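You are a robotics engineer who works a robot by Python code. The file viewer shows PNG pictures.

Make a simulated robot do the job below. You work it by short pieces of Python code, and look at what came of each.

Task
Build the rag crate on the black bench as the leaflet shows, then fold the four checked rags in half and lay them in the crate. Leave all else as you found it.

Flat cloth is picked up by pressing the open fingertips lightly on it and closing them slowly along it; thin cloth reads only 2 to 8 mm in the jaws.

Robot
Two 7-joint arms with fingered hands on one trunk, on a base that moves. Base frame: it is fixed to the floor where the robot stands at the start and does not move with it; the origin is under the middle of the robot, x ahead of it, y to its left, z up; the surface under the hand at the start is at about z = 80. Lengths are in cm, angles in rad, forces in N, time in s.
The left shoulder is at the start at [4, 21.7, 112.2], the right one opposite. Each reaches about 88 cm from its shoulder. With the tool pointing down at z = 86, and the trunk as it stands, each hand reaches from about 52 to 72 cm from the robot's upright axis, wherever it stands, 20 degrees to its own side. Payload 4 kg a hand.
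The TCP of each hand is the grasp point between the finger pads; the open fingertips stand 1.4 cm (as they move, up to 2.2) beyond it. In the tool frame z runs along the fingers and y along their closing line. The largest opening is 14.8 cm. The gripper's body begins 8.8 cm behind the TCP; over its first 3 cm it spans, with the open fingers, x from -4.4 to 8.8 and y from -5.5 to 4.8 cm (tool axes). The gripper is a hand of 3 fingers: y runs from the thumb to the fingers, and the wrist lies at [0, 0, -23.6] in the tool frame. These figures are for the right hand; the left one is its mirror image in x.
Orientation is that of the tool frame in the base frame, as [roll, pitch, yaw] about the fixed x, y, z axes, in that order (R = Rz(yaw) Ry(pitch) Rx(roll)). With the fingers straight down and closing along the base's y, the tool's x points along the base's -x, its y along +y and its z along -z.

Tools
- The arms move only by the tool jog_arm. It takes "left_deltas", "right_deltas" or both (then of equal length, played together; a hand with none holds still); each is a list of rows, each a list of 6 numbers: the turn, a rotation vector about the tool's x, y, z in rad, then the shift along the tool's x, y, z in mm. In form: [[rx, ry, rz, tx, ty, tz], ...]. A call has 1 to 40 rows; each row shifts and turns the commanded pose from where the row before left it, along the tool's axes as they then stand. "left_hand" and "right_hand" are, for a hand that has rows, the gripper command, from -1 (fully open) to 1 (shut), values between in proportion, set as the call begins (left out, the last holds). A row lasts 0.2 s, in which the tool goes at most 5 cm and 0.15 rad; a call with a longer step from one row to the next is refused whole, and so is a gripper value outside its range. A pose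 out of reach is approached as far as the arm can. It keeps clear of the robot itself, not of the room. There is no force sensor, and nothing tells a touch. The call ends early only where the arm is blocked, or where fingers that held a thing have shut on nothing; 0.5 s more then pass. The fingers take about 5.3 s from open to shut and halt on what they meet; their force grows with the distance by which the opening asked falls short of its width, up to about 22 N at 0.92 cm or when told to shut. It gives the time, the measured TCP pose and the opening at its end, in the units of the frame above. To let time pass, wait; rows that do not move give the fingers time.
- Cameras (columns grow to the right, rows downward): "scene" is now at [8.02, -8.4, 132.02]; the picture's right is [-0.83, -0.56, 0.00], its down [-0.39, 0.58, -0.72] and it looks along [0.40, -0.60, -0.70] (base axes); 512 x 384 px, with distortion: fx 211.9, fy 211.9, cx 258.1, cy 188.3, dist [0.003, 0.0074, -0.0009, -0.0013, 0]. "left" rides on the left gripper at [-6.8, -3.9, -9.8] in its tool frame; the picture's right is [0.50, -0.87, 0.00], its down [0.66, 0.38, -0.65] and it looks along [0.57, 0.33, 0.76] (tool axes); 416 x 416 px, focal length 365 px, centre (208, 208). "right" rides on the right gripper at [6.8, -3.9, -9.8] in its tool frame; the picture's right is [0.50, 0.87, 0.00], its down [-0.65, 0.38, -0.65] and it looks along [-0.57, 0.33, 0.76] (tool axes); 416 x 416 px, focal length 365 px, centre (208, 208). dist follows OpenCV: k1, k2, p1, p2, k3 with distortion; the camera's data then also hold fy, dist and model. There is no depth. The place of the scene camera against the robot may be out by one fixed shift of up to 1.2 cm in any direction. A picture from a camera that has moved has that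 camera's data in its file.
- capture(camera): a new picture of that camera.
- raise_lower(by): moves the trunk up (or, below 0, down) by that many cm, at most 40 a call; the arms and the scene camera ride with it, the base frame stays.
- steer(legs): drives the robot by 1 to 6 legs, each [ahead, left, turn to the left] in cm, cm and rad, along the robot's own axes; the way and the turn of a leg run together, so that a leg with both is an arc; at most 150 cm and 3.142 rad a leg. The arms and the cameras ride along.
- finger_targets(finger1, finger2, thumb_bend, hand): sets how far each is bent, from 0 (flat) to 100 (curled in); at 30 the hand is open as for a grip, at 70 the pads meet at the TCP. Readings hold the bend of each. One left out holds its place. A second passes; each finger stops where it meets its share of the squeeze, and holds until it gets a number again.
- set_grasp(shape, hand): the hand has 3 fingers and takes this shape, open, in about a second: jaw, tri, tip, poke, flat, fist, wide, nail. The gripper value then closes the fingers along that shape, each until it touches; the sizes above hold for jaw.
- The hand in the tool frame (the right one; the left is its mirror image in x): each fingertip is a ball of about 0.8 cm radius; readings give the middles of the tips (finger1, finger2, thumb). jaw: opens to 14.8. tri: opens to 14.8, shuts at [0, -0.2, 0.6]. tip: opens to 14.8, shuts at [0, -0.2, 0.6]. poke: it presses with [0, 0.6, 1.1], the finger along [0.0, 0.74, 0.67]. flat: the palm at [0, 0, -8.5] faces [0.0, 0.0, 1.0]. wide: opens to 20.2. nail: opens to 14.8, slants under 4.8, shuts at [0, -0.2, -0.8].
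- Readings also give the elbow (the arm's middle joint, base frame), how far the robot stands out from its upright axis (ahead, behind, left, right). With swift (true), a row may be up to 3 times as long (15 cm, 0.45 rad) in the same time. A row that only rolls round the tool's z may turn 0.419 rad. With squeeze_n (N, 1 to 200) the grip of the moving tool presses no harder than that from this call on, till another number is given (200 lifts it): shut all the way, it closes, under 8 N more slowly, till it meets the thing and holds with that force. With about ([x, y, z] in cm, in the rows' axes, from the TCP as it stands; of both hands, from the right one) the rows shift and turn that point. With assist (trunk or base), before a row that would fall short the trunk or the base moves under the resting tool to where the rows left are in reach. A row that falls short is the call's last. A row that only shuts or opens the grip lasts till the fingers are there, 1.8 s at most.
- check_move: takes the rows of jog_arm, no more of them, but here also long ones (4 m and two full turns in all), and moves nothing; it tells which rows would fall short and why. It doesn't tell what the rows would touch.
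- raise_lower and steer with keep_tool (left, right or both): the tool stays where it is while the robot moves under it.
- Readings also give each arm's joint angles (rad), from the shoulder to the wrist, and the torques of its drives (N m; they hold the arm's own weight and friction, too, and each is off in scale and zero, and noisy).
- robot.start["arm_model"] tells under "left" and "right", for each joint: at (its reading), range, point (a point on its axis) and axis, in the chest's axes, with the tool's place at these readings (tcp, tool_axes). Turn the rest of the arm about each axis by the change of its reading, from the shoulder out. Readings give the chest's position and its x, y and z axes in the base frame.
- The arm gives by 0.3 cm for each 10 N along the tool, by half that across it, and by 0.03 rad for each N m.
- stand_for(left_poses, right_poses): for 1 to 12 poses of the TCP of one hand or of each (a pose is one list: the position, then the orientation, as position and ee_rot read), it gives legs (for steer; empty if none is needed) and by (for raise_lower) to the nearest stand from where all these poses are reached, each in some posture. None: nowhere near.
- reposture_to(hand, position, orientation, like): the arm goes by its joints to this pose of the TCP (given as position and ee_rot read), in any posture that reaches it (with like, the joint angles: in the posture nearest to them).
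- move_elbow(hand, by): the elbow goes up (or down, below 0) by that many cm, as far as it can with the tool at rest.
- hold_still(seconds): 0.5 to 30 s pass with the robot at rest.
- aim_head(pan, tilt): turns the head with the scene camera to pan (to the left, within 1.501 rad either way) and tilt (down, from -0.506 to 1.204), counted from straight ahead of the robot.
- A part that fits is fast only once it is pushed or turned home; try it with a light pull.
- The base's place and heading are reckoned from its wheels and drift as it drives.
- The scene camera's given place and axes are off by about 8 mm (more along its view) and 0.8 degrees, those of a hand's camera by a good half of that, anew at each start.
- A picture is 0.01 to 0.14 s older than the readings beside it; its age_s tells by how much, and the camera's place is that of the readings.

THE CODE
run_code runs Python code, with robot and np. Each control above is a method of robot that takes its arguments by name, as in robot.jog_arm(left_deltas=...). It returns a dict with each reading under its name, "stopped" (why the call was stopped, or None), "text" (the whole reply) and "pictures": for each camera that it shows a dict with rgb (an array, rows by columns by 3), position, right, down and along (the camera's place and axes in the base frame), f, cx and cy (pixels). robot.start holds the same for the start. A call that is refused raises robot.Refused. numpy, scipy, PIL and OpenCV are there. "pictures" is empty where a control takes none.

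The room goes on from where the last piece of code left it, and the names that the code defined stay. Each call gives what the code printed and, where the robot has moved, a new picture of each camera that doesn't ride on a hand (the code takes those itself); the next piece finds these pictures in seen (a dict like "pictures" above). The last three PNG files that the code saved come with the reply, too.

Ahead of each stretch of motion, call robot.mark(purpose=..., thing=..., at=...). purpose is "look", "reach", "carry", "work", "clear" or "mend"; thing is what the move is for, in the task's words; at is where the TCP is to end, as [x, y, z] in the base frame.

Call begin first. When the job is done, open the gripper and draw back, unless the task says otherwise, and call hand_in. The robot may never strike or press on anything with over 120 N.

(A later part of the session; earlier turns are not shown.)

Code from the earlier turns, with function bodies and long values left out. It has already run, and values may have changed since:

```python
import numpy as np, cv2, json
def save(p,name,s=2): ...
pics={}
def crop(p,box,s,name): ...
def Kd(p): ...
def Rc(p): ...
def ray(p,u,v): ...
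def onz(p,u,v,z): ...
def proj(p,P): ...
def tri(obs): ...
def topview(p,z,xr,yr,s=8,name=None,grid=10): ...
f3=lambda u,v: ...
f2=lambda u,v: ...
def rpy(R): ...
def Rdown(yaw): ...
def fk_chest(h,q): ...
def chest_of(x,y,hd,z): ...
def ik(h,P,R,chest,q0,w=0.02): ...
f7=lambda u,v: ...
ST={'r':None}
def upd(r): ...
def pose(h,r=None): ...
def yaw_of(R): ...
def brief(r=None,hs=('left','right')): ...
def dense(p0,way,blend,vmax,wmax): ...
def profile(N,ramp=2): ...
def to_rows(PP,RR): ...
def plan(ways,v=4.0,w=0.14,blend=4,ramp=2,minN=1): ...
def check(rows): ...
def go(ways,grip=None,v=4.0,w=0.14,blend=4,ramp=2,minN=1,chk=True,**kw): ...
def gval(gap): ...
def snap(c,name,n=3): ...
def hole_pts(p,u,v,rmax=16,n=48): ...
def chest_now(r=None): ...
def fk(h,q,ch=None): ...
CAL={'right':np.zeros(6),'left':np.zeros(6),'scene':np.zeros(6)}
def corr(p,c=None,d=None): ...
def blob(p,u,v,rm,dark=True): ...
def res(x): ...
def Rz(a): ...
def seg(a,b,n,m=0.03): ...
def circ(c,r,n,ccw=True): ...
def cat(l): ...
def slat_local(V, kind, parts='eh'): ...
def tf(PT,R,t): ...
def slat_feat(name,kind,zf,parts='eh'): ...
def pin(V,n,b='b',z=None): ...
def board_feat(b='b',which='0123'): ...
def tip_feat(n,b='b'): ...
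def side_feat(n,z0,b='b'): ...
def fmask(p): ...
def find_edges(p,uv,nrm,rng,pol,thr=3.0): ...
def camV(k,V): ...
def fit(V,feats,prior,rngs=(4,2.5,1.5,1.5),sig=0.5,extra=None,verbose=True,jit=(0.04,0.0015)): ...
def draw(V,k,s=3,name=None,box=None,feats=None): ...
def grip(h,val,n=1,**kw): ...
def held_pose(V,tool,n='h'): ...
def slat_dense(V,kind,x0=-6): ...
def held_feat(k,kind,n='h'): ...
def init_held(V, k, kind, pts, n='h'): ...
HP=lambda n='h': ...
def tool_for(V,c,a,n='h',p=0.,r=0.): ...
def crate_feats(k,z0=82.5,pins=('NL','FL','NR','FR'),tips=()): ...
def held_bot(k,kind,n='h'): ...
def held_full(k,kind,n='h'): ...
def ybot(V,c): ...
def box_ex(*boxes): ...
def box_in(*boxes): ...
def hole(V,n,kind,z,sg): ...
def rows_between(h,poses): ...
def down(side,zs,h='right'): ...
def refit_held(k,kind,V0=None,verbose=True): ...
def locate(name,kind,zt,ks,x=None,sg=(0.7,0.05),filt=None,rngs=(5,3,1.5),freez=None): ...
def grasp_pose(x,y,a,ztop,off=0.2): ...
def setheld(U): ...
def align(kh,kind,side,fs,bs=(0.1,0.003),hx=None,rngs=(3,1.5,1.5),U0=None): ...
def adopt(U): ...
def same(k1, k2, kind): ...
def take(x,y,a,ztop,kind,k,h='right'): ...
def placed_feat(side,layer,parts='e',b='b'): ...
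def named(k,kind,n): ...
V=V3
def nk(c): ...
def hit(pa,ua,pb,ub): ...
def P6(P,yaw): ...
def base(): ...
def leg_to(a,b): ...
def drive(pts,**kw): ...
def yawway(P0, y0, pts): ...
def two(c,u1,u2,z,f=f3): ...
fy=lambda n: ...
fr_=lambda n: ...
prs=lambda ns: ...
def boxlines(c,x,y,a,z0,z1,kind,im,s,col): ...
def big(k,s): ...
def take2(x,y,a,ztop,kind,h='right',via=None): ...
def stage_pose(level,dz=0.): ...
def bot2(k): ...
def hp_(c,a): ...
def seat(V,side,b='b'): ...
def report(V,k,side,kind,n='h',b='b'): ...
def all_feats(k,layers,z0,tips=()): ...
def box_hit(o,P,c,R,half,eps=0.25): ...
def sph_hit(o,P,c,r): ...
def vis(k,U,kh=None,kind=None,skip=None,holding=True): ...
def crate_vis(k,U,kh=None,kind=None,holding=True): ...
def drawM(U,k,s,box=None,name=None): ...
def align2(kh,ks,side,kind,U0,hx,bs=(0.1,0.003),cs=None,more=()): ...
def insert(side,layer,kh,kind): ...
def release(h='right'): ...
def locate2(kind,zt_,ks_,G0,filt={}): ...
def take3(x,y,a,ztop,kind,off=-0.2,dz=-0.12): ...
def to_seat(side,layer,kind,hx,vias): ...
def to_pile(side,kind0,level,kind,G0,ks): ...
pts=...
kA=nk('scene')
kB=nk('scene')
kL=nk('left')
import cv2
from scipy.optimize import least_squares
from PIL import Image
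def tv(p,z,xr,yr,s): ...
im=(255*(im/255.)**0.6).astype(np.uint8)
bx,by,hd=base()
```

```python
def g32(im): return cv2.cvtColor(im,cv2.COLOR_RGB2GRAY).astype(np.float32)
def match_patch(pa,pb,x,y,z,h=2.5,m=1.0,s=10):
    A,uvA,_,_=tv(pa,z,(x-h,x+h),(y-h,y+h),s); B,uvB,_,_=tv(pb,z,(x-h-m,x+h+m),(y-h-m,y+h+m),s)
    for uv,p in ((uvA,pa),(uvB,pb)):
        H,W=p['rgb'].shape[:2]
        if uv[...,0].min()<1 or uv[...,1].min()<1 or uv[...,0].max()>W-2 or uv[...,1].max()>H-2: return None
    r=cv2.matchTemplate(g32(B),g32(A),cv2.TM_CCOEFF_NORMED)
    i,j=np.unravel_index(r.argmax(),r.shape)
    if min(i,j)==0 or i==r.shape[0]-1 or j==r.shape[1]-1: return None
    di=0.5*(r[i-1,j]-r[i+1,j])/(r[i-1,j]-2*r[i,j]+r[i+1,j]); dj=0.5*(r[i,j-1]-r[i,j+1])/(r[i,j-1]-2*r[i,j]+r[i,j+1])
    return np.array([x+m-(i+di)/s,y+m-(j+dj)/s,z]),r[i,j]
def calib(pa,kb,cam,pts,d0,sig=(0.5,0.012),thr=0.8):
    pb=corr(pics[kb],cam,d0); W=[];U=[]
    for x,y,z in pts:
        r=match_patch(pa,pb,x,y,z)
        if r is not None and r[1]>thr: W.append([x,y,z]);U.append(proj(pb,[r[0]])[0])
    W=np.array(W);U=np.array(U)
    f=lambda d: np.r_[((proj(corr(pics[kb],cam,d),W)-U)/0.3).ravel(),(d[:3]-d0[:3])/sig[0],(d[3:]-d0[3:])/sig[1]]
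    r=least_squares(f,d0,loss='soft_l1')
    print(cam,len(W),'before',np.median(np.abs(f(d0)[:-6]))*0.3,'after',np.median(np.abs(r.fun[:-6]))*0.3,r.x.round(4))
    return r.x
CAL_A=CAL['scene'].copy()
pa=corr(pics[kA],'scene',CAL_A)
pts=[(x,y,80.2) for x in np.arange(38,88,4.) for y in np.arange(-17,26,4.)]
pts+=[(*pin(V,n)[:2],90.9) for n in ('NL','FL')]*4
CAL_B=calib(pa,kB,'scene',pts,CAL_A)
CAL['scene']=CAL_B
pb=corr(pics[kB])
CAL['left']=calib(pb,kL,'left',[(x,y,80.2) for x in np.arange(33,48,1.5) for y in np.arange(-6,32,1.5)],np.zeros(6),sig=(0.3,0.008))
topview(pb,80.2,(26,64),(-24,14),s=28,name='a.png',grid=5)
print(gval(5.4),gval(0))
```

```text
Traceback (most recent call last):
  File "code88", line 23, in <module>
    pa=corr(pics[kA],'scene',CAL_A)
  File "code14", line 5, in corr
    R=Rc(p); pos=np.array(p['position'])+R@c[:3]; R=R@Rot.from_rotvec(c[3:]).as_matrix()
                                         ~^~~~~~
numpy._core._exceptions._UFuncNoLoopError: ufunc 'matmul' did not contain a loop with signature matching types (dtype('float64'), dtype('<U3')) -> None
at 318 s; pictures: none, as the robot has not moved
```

```python
def calib(pa,kb,cam,pts,d0,sig=(0.5,0.012),thr=0.8):
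    pb=corr(pics[kb],d0); W=[];U=[]
    for x,y,z in pts:
        r=match_patch(pa,pb,x,y,z)
        if r is not None and r[1]>thr: W.append([x,y,z]);U.append(proj(pb,[r[0]])[0])
    W=np.array(W);U=np.array(U)
    f=lambda d: np.r_[((proj(corr(pics[kb],d),W)-U)/0.3).ravel(),(d[:3]-d0[:3])/sig[0],(d[3:]-d0[3:])/sig[1]]
    r=least_squares(f,d0,loss='soft_l1')
    print(cam,len(W),'before',np.median(np.abs(f(d0)[:-6]))*0.3,'after',np.median(np.abs(r.fun[:-6]))*0.3,r.x.round(4))
    return r.x
pa=corr(pics[kA],CAL_A)
pts=[(x,y,80.2) for x in np.arange(38,88,4.) for y in np.arange(-17,26,4.)]
pts+=[(*pin(V,n)[:2],90.9) for n in ('NL','FL')]*4
CAL_B=calib(pa,kB,'scene',pts,CAL_A)
CAL['scene']=CAL_B
pb=corr(pics[kB])
CAL['left']=calib(pb,kL,'left',[(x,y,80.2) for x in np.arange(33,48,1.5) for y in np.arange(-6,32,1.5)],np.zeros(6),sig=(0.3,0.008))
topview(pb,80.2,(26,64),(-24,14),s=28,name='a.png',grid=5)
print(gval(5.4),gval(0),pics[kL].get('cam'),pics[kB].get('cam'))
```

```text
scene 113 before 0.5612829924043581 after 0.037602367122559606 [ 0.045  0.35   0.871  0.007 -0.001  0.012]
left 119 before 4.03541986405348 after 0.12520193935354484 [ 0.203 -0.24  -0.182 -0.012  0.011 -0.002]
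0.2702702702702703 1.0 left scene
at 318 s; pictures: a.png
```

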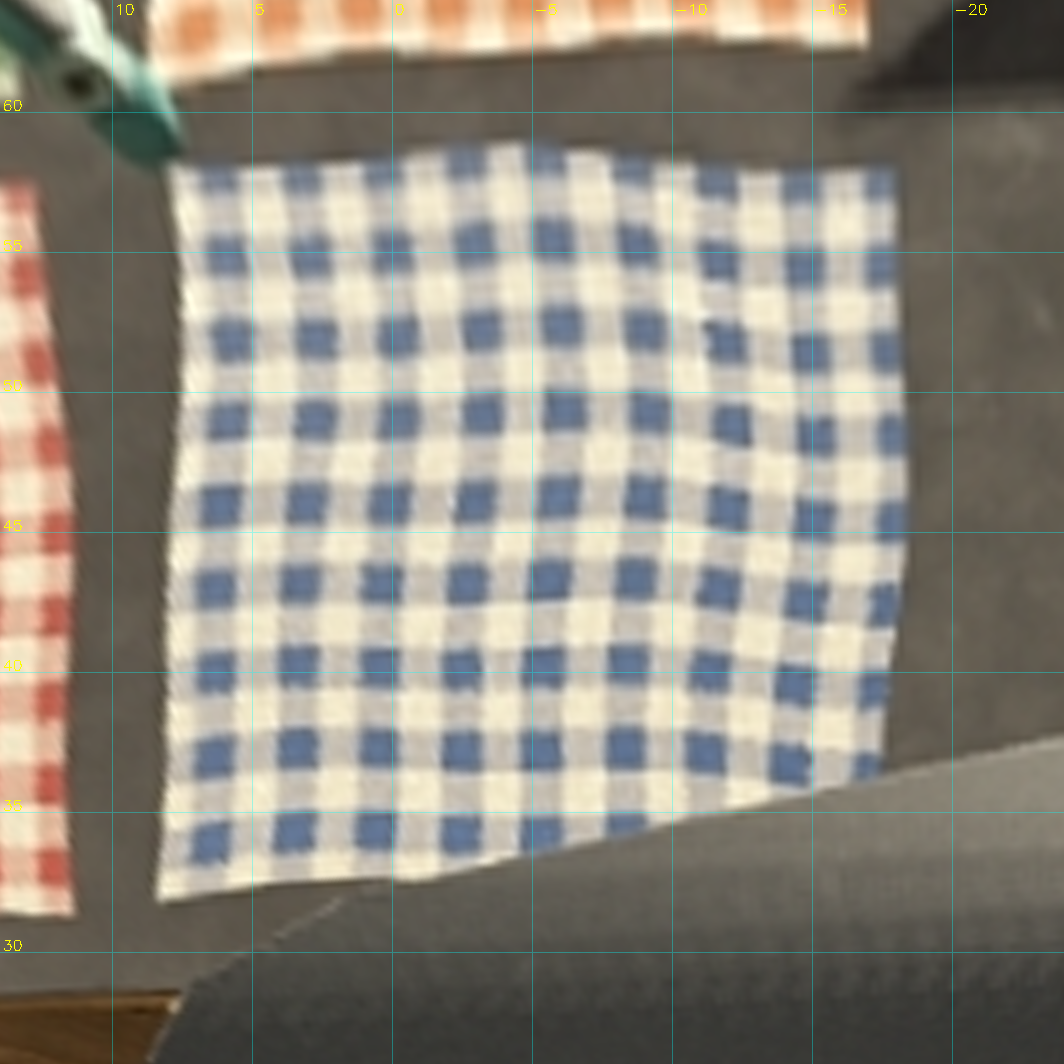

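```python
A3=lambda *a: np.array(a,float)
PL=A3(45.25,5.35,0); PR=A3(44.65,-15.75,0); ym=-0.03
Z=lambda z: A3(0,0,z)
P,R=pose('right')
robot.mark(purpose="reach", thing="blue checked rag", at=[44.65,-15.75,84.5])
go({'right':[(P+Z(6.5),Rdown(-0.24)),(A3(47,-45,98),Rdown(0.4)),(PR+A3(0,-3,94),Rdown(ym+1.0)),(PR+Z(84.5),Rdown(ym+np.pi/3))],
    'left':[(PL+Z(90),Rdown(ym)),(PL+Z(84.5),Rdown(ym))]},grip={'left':gval(5.4),'right':gval(5.4)},v=4.0,blend=5)
brief()
def look3(tag=''):
    ks,kl,kr=nk('scene'),nk('left'),nk('right')
    im=np.hstack([cv2.resize(np.ascontiguousarray(pics[k]['rgb']),None,fx=2,fy=2,interpolation=cv2.INTER_CUBIC) for k in (kl,kr)])
    Image.fromarray(im).save('a.png'); save(pics[ks],'b.png',3)
    print(ks,kl,kr); return ks,kl,kr
ks,kl,kr=look3()
```

```text
t 324.1 stopped None base [6.64, -18.59, 0.213] chest [7.12, -18.18, 112.12] out [51.0, 28.0, 48.0, 39.0]
  left [45.11  5.38 84.62] yaw -0.034 z-axis [-0.003 -0.001 -1.   ] gap 5.39 bend [56.0, 56.0, 55.0] 
    tips [[-2.99, 1.75, 0.63], [2.97, 1.69, 0.57], [0.01, -3.54, 0.57]] q [1.669, 0.639, -1.831, 2.056, -2.079, 1.62, -0.895] elbow [31.9, 29.4, 114.5]
  right [ 44.44 -15.83  84.19] yaw 1.018 z-axis [ 0.003 -0.008 -1.   ] gap 5.21 bend [55.0, 55.0, 56.0] 
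    tips [[2.94, 1.84, 0.58], [-3.08, 1.73, 0.55], [0.04, -3.53, 0.57]] q [1.412, 0.41, -1.532, 2.142, 2.094, -2.007, 0.019] elbow [51.2, -42.7, 106.8]
s122 l123 r124
at 324 s; pictures: scene, a.png, b.png
```

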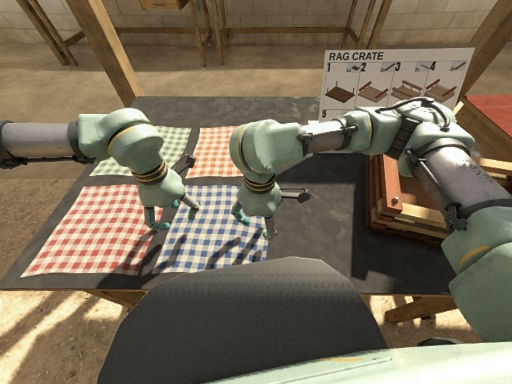

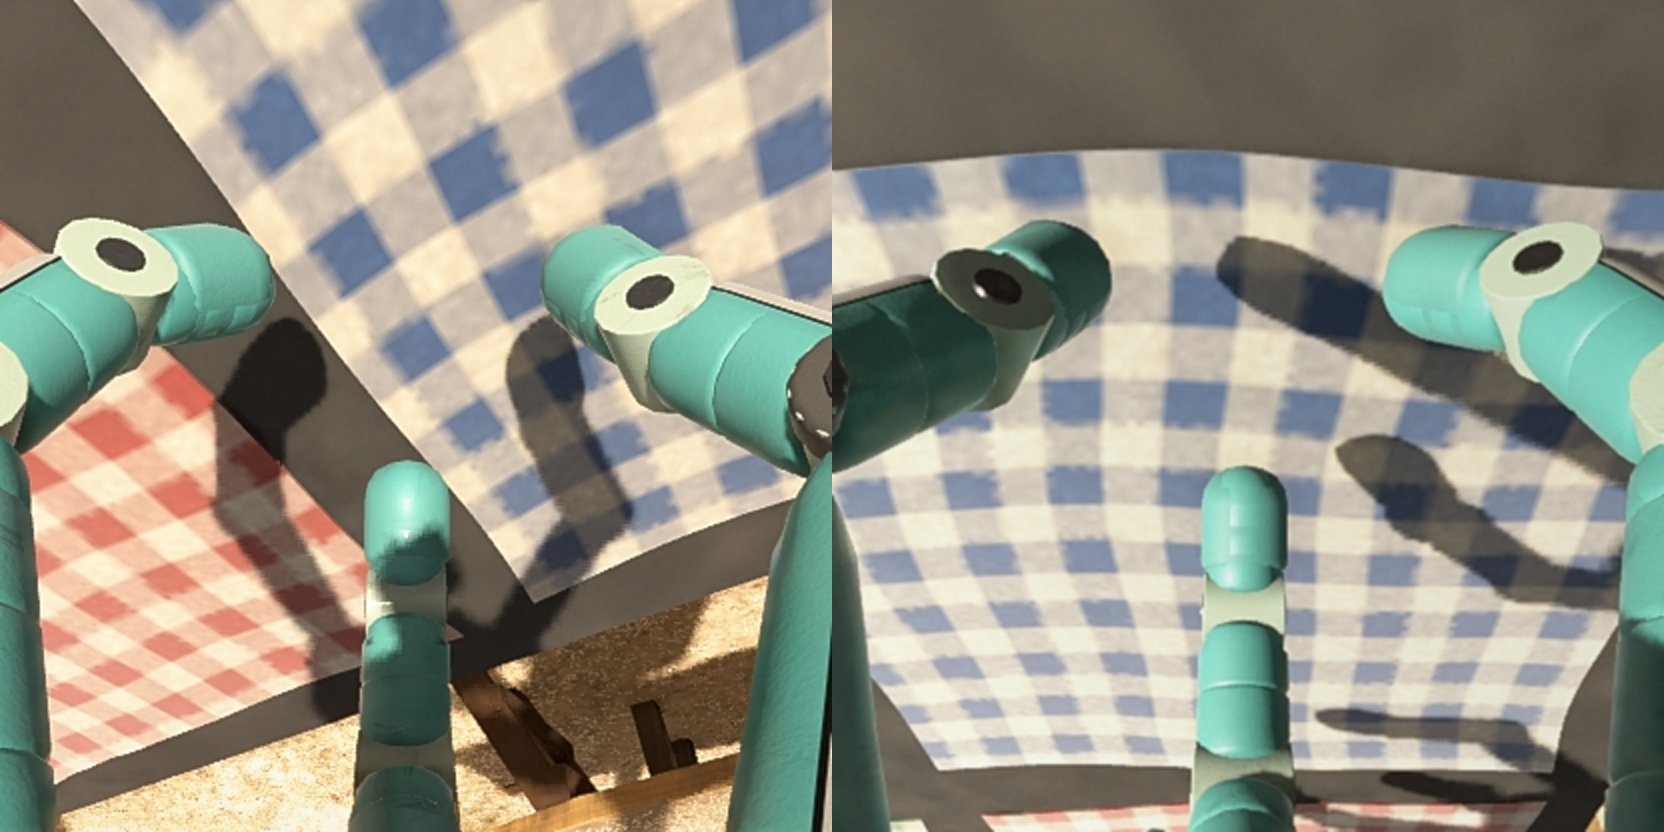

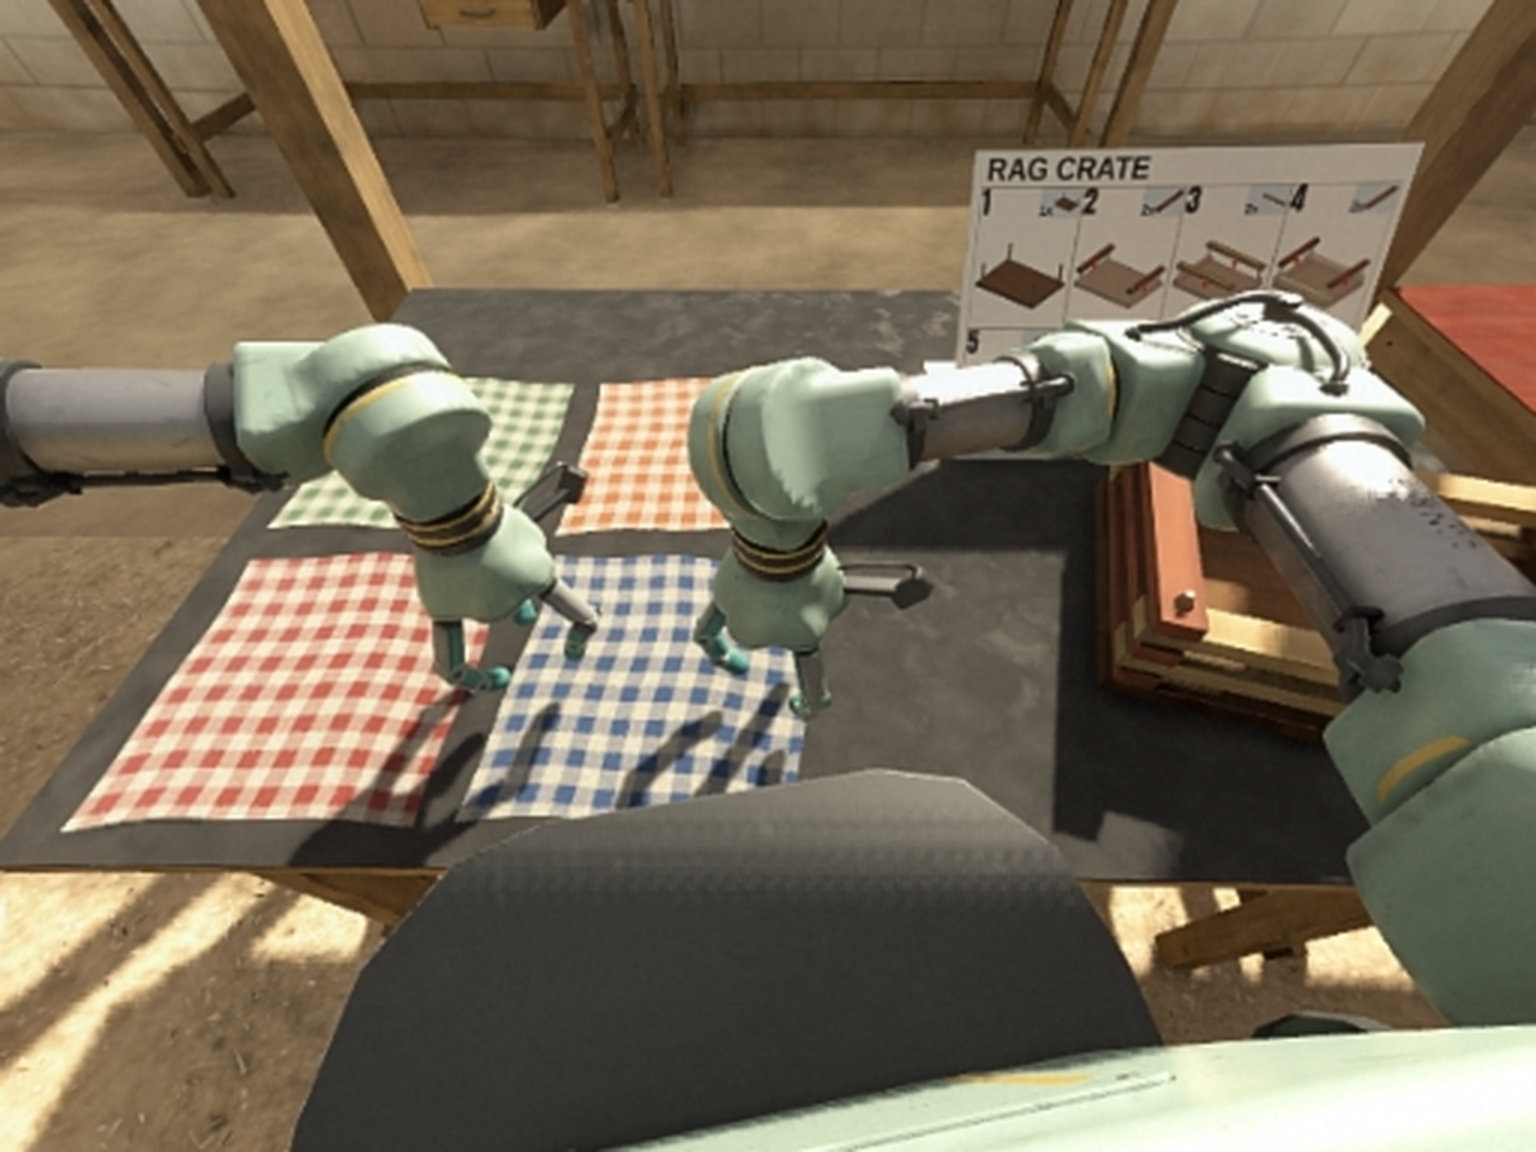

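```python
def tq(): return {h:np.array(ST['r'][h+'_joint torques']) for h in ('left','right')}
t0=tq()
go({'right':[(PR+Z(81.4),Rdown(ym+np.pi/3))],'left':[(PL+Z(81.4),Rdown(ym))]},v=1.0)
brief(); t1=tq(); print(t0,t1)
ks,kl,kr=look3()
```

```text
t 325.8 stopped None base [6.64, -18.59, 0.213] chest [7.02, -18.21, 112.13] out [51.0, 28.0, 48.0, 39.0]
  left [45.25  5.39 81.63] yaw -0.034 z-axis [ 0.004 -0.002 -1.   ] gap 5.46 bend [56.0, 56.0, 55.0] 
    tips [[-2.99, 1.75, 0.63], [2.9, 1.67, 0.55], [0.01, -3.54, 0.57]] q [1.607, 0.632, -1.855, 2.037, -2.136, 1.573, -0.871] elbow [32.1, 29.2, 112.5]
  right [ 44.64 -15.73  81.59] yaw 1.018 z-axis [-0.  0. -1.] gap 5.28 bend [55.0, 55.0, 56.0] 
    tips [[2.94, 1.84, 0.58], [-3.08, 1.73, 0.55], [0.04, -3.53, 0.57]] q [1.34, 0.415, -1.538, 2.117, 2.014, -1.993, -0.021] elbow [50.7, -43.0, 104.4]
{'left': array([15.42, -2.93,  3.56,  0.57, -0.18, -0.12, -0.1 ]), 'right': array([19.88,  0.52,  7.76,  2.56, -0.1 , -0.07, -0.07])} {'left': array([12.96, -2.81,  2.31,  0.02, -0.25, -0.21, -0.1 ]), 'right': array([18.19,  1.  ,  5.98,  2.31, -0.19, -0.21, -0.05])}
s125 l126 r127
at 326 s; pictures: scene, a.png, b.png
```

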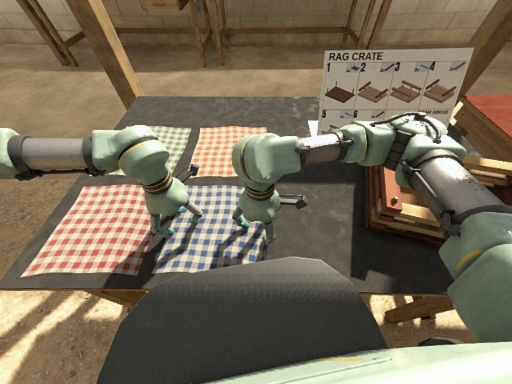

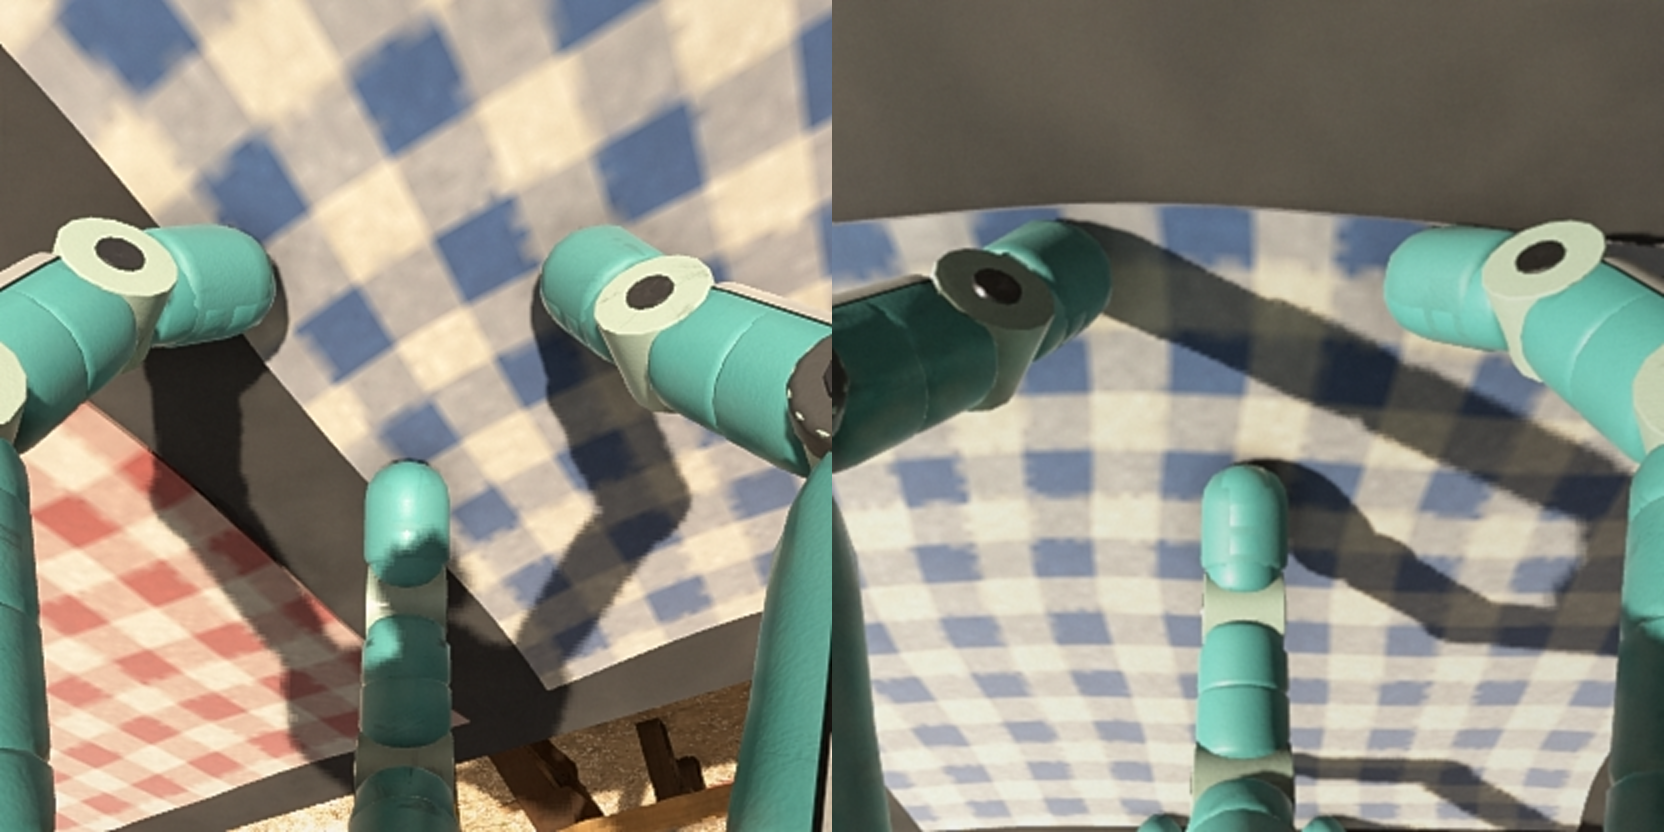

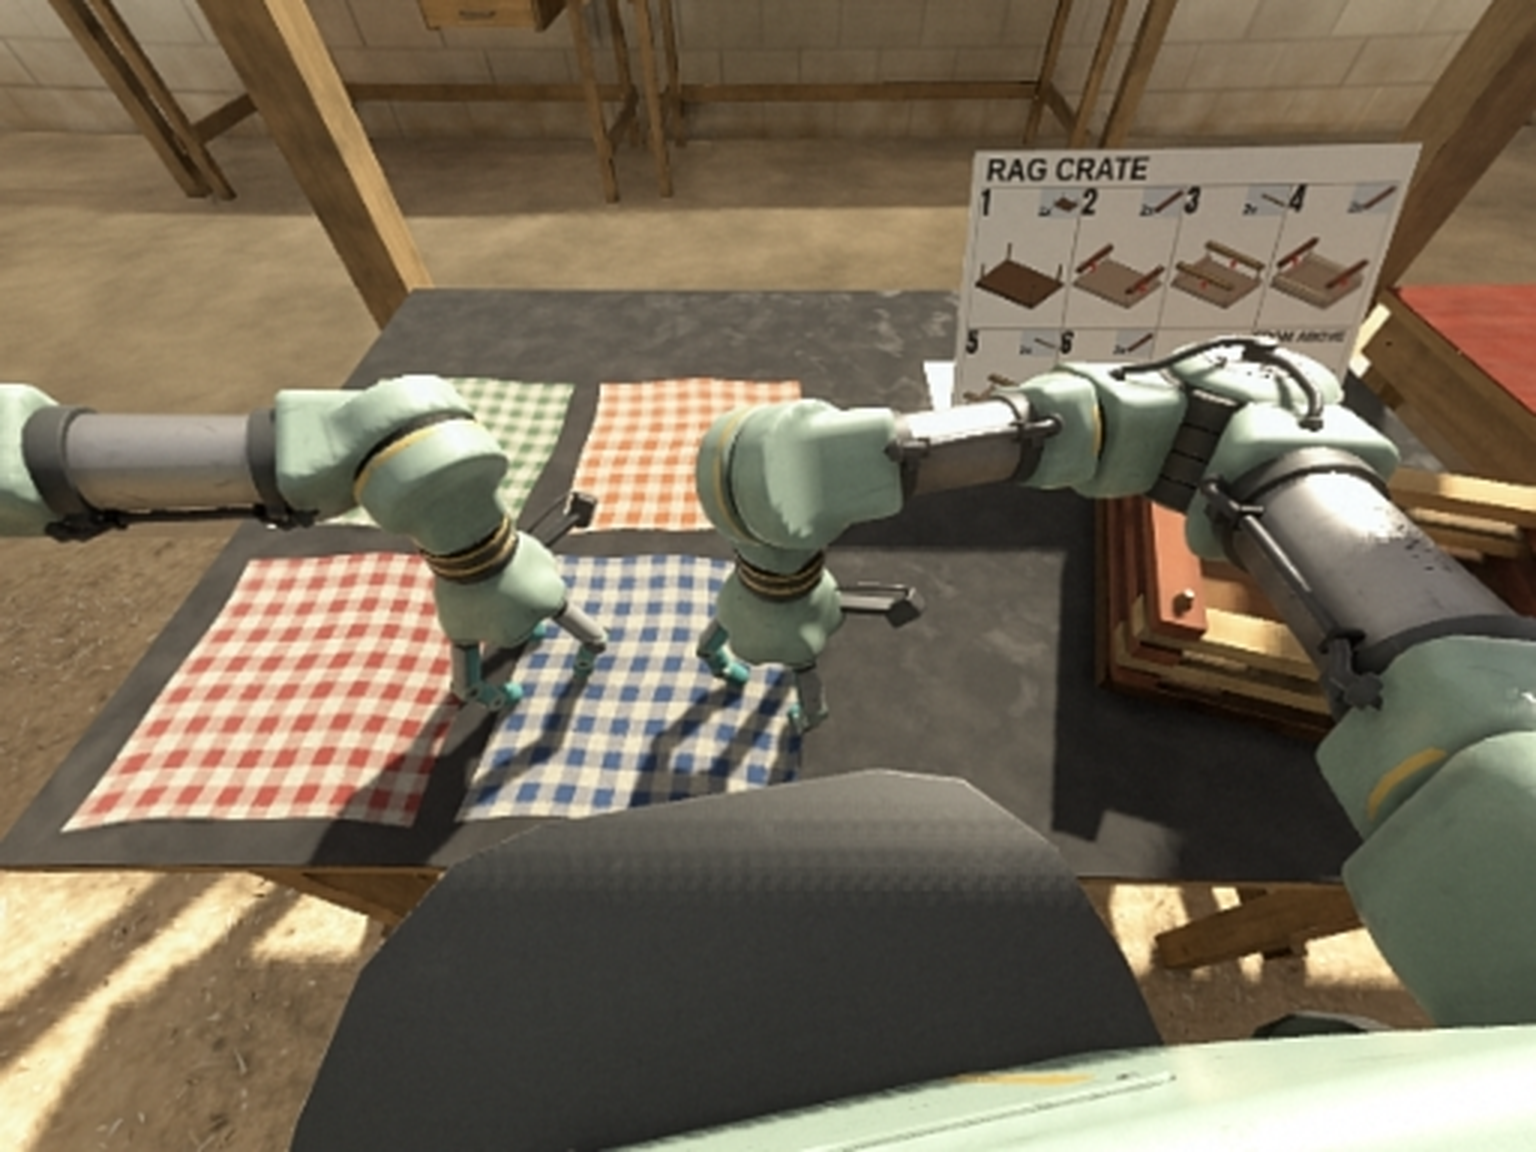

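```python
rows=[[0,0,0,0,0,0.5],[0,0,0,0,0,0.5]]+[[0,0,0,0,0,0]]*9
upd(robot.jog_arm(left_deltas=rows,right_deltas=rows,left_hand=1,right_hand=1))
brief(); print(tq())
ks,kl,kr=look3()
```

```text
t 331.3 stopped None base [6.64, -18.59, 0.213] chest [7.11, -18.2, 112.12] out [51.0, 28.0, 48.0, 39.0]
  left [45.26  5.36 81.38] yaw -0.025 z-axis [ 0.002  0.    -1.   ] gap 1.08 bend [69.0, 71.0, 73.0] 
    tips [[-0.96, 0.8, 0.31], [0.66, 0.52, 0.03], [0.03, -0.2, 0.26]] q [1.604, 0.63, -1.857, 2.037, -2.14, 1.573, -0.86] elbow [32.2, 29.2, 112.4]
  right [ 44.68 -15.75  81.38] yaw 1.018 z-axis [ 0.002  0.001 -1.   ] gap 0.91 bend [70.0, 72.0, 69.0] 
    tips [[1.18, 0.55, 0.09], [-0.25, 0.45, 0.26], [0.0, -0.62, 0.4]] q [1.337, 0.415, -1.539, 2.119, 2.007, -1.993, -0.019] elbow [50.7, -43.0, 104.3]
{'left': array([13.85, -3.18,  2.94,  0.53, -0.2 , -0.08, -0.08]), 'right': array([19.5 , -0.26,  7.25,  2.93,  0.17,  0.05, -0.05])}
s128 l129 r130
at 331 s; pictures: scene, a.png, b.png
```

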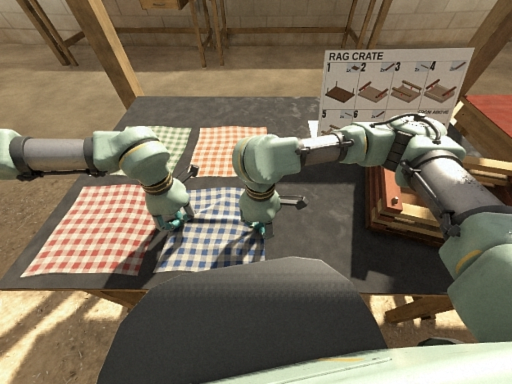

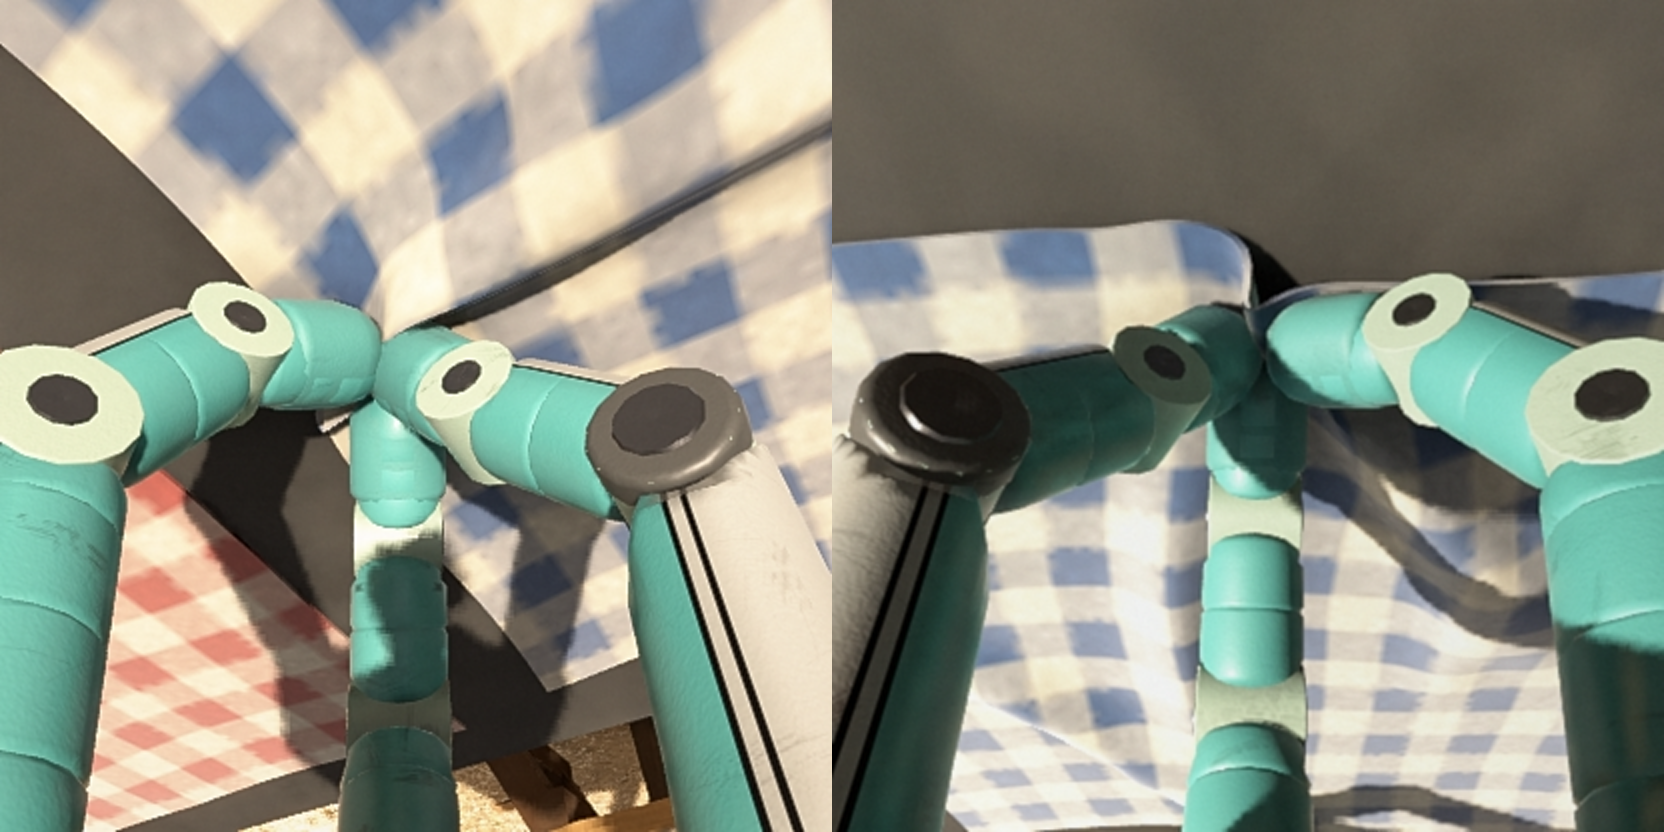

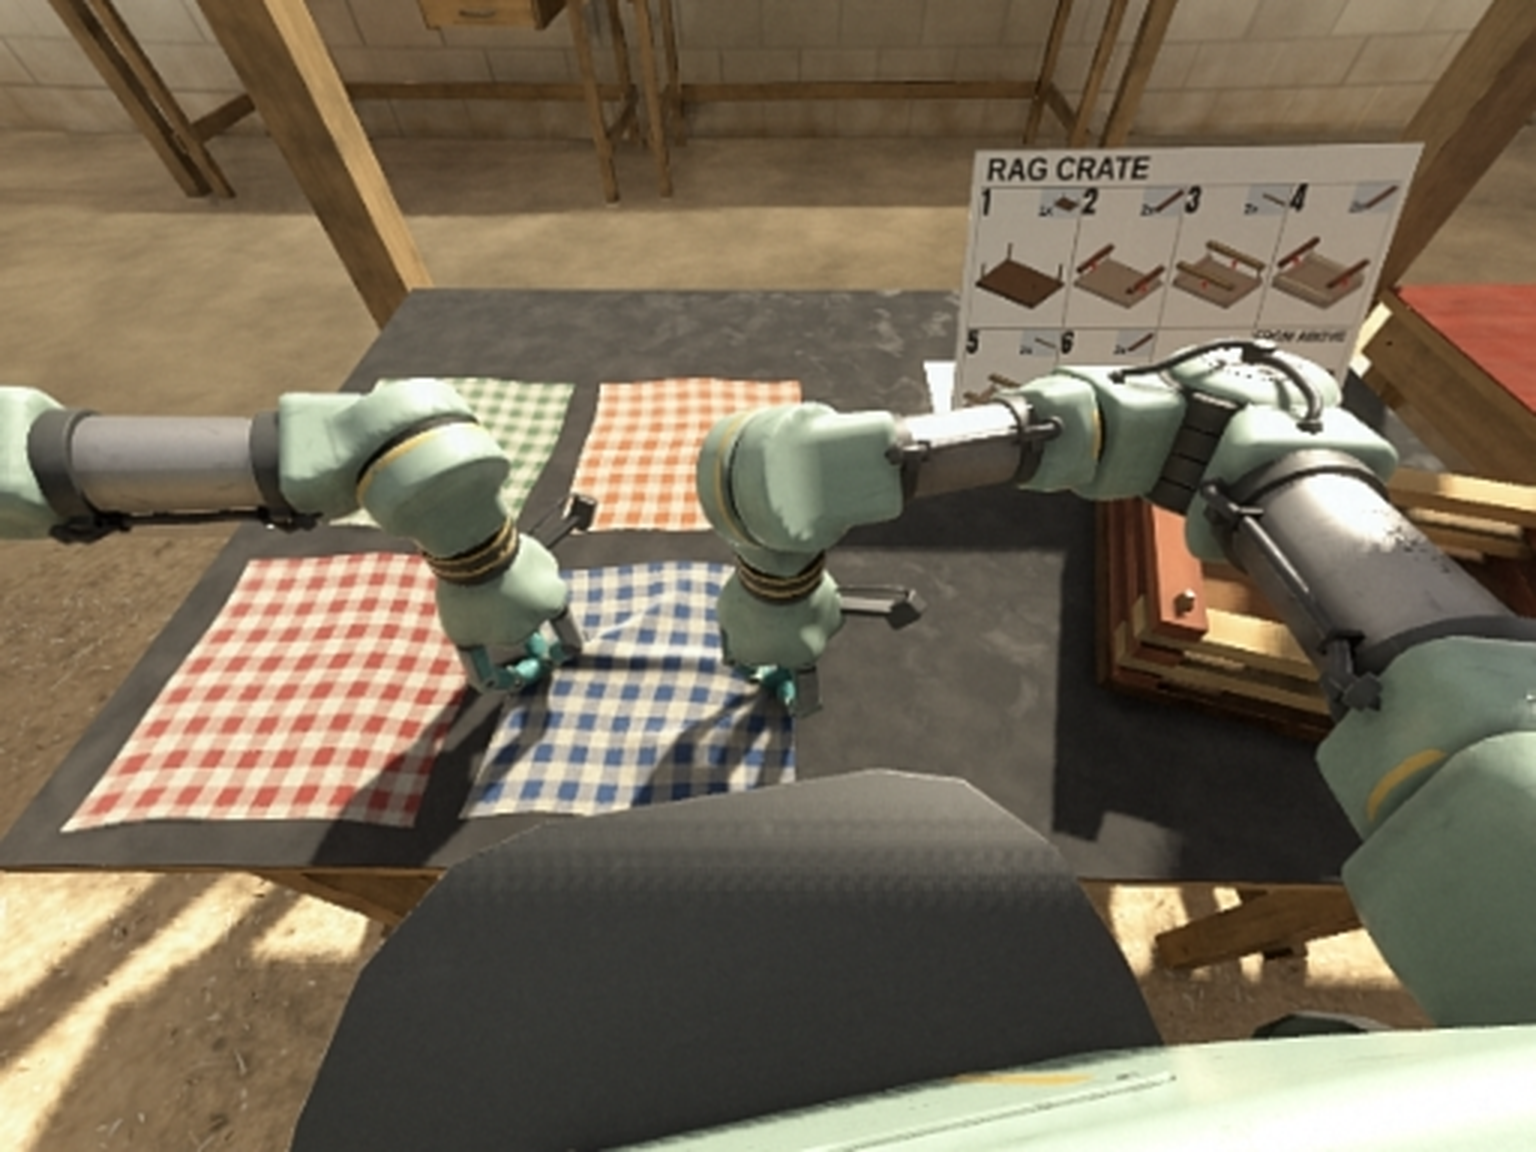

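```python
robot.mark(purpose="work", thing="blue checked rag", at=[44.7,-15.7,86.5])
go({'right':[(PR+Z(86.5),Rdown(ym+np.pi/3))],'left':[(PL+Z(86.5),Rdown(ym))]},v=1.0)
brief()
ks,kl,kr=look3()
```

```text
t 334.0 stopped None base [6.64, -18.59, 0.213] chest [7.12, -18.17, 112.12] out [51.0, 28.0, 48.0, 39.0]
  left [45.22  5.42 86.38] yaw -0.032 z-axis [-0.    -0.002 -1.   ] gap 1.08 bend [70.0, 71.0, 73.0] 
    tips [[-0.96, 0.8, 0.31], [0.66, 0.52, 0.03], [0.03, -0.2, 0.26]] q [1.703, 0.642, -1.817, 2.061, -2.053, 1.642, -0.909] elbow [31.7, 29.4, 115.6]
  right [ 44.68 -15.74  86.39] yaw 1.018 z-axis [-0.008 -0.001 -1.   ] gap 0.91 bend [70.0, 72.0, 69.0] 
    tips [[1.18, 0.55, 0.09], [-0.25, 0.45, 0.26], [0.0, -0.62, 0.4]] q [1.475, 0.415, -1.527, 2.136, 2.154, -1.981, 0.0] elbow [51.49, -42.9, 109.0]
s131 l132 r133
at 335 s; pictures: scene, a.png, b.png
```

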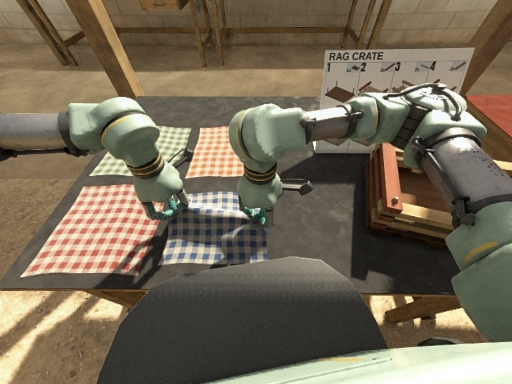

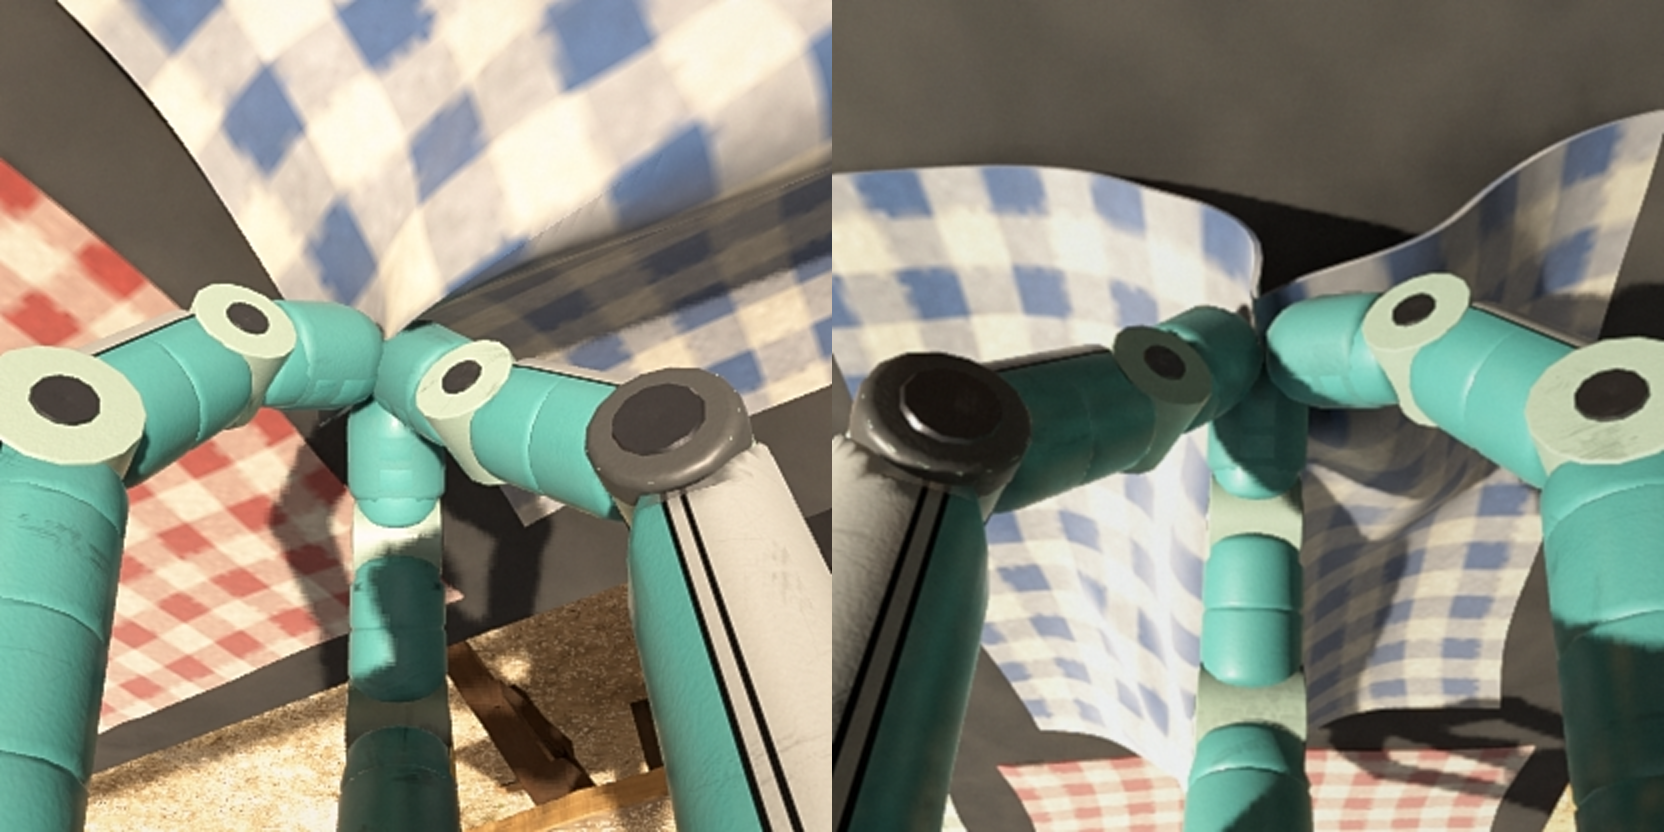

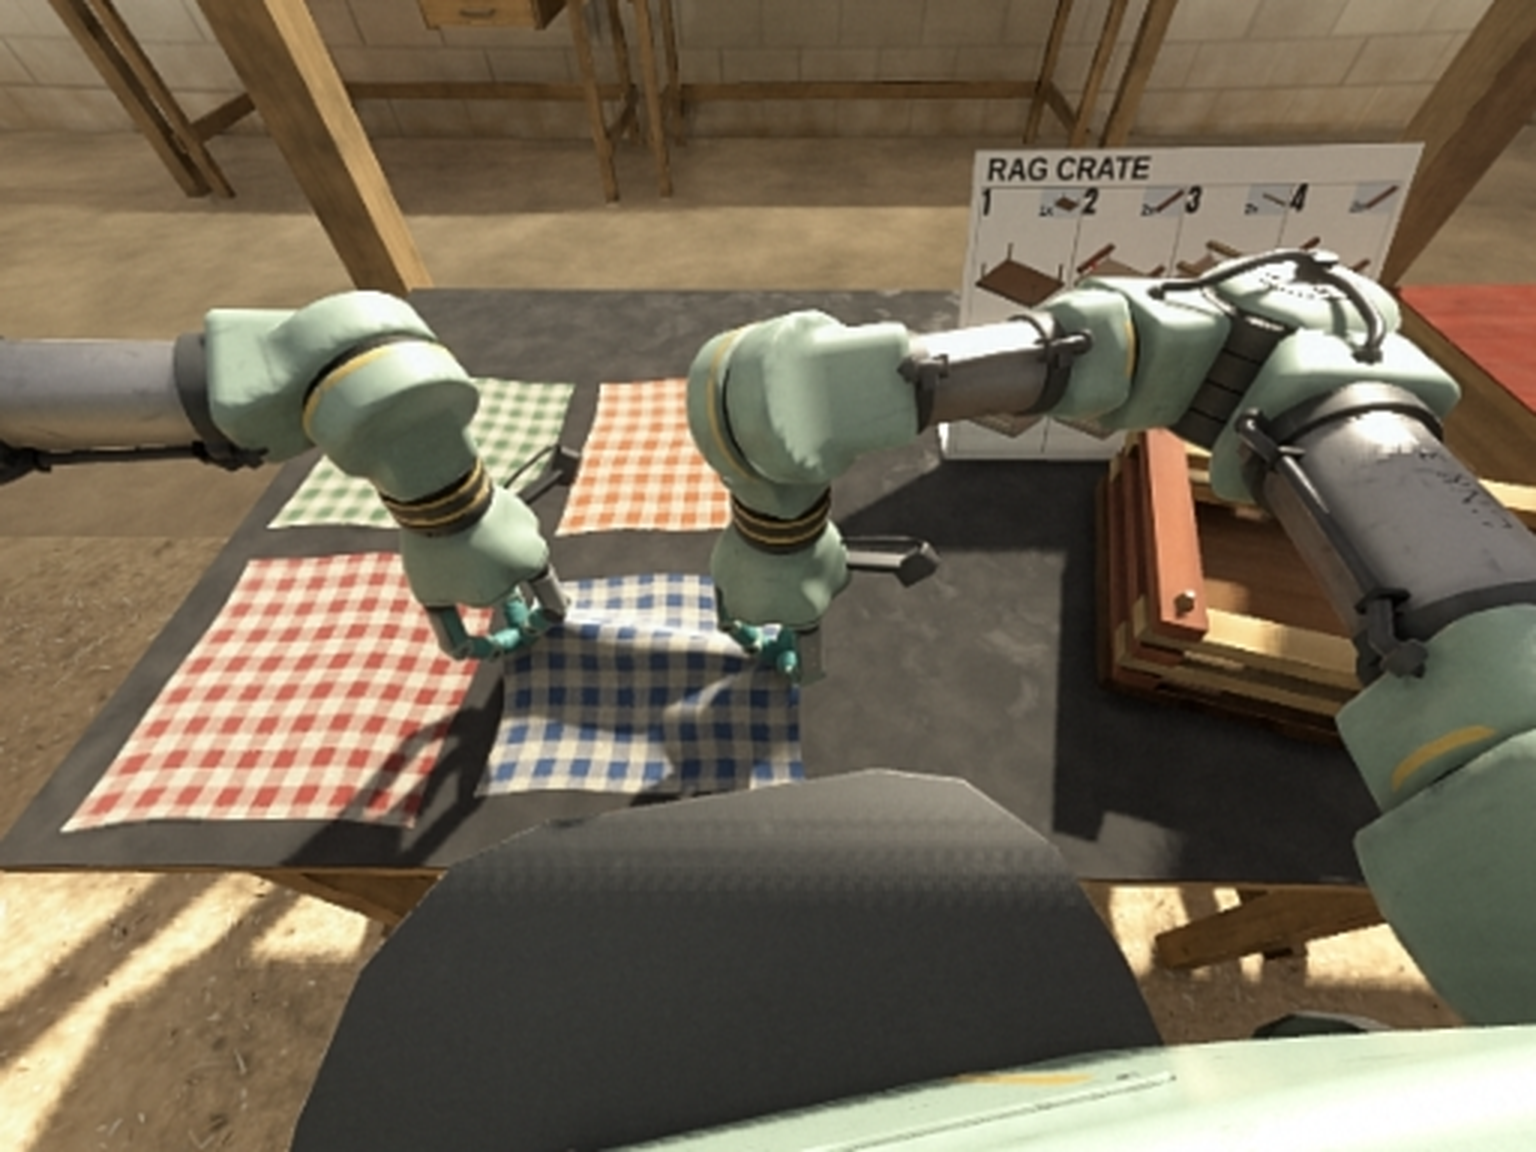

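```python
P,R=pose('right'); p=corr(pics[kr])
for nm,(u,v) in {'PIP':(53.5,204),'DIP':(164,180.5),'PIPouter':(10,200)}.items():
    o=R.T@(np.array(p['position'])-P); d=R.T@np.array(ray(p,u,v)).ravel()
    t=(0.9-o[0])/d[0]; print(nm,(o+t*d).round(2))
robot.mark(purpose="work", thing="blue checked rag", at=[44.7,-15.7,100])
go({'right':[(PR+Z(100),Rdown(ym+np.pi/3))],'left':[(PL+Z(100),Rdown(ym))]},v=2.0)
brief()
ks,kl,kr=look3()
```

```text
PIP [ 0.9  -4.21 -3.91]
DIP [ 0.9  -1.84 -1.43]
PIPouter [ 0.9  -4.97 -4.25]
t 337.8 stopped None base [6.64, -18.59, 0.213] chest [7.1, -18.19, 111.78] out [51.0, 28.0, 48.0, 40.0]
  left [ 45.21   5.27 100.03] yaw -0.032 z-axis [ 0.002 -0.002 -1.   ] gap 1.08 bend [70.0, 71.0, 73.0] 
    tips [[-0.81, 0.68, 0.19], [0.66, 0.52, 0.03], [0.03, -0.2, 0.26]] q [1.979, 0.637, -1.712, 1.993, -1.824, 1.857, -1.084] elbow [29.7, 28.8, 123.8]
  right [ 44.59 -15.82 100.  ] yaw 1.016 z-axis [ 0.002  0.001 -1.   ] gap 0.91 bend [70.0, 72.0, 69.0] 
    tips [[1.18, 0.55, 0.09], [-0.25, 0.45, 0.26], [0.0, -0.62, 0.4]] q [1.824, 0.414, -1.457, 2.079, 2.543, -2.016, -0.009] elbow [50.5, -43.0, 120.9]
s134 l135 r136
at 339 s; pictures: scene, a.png, b.png
```

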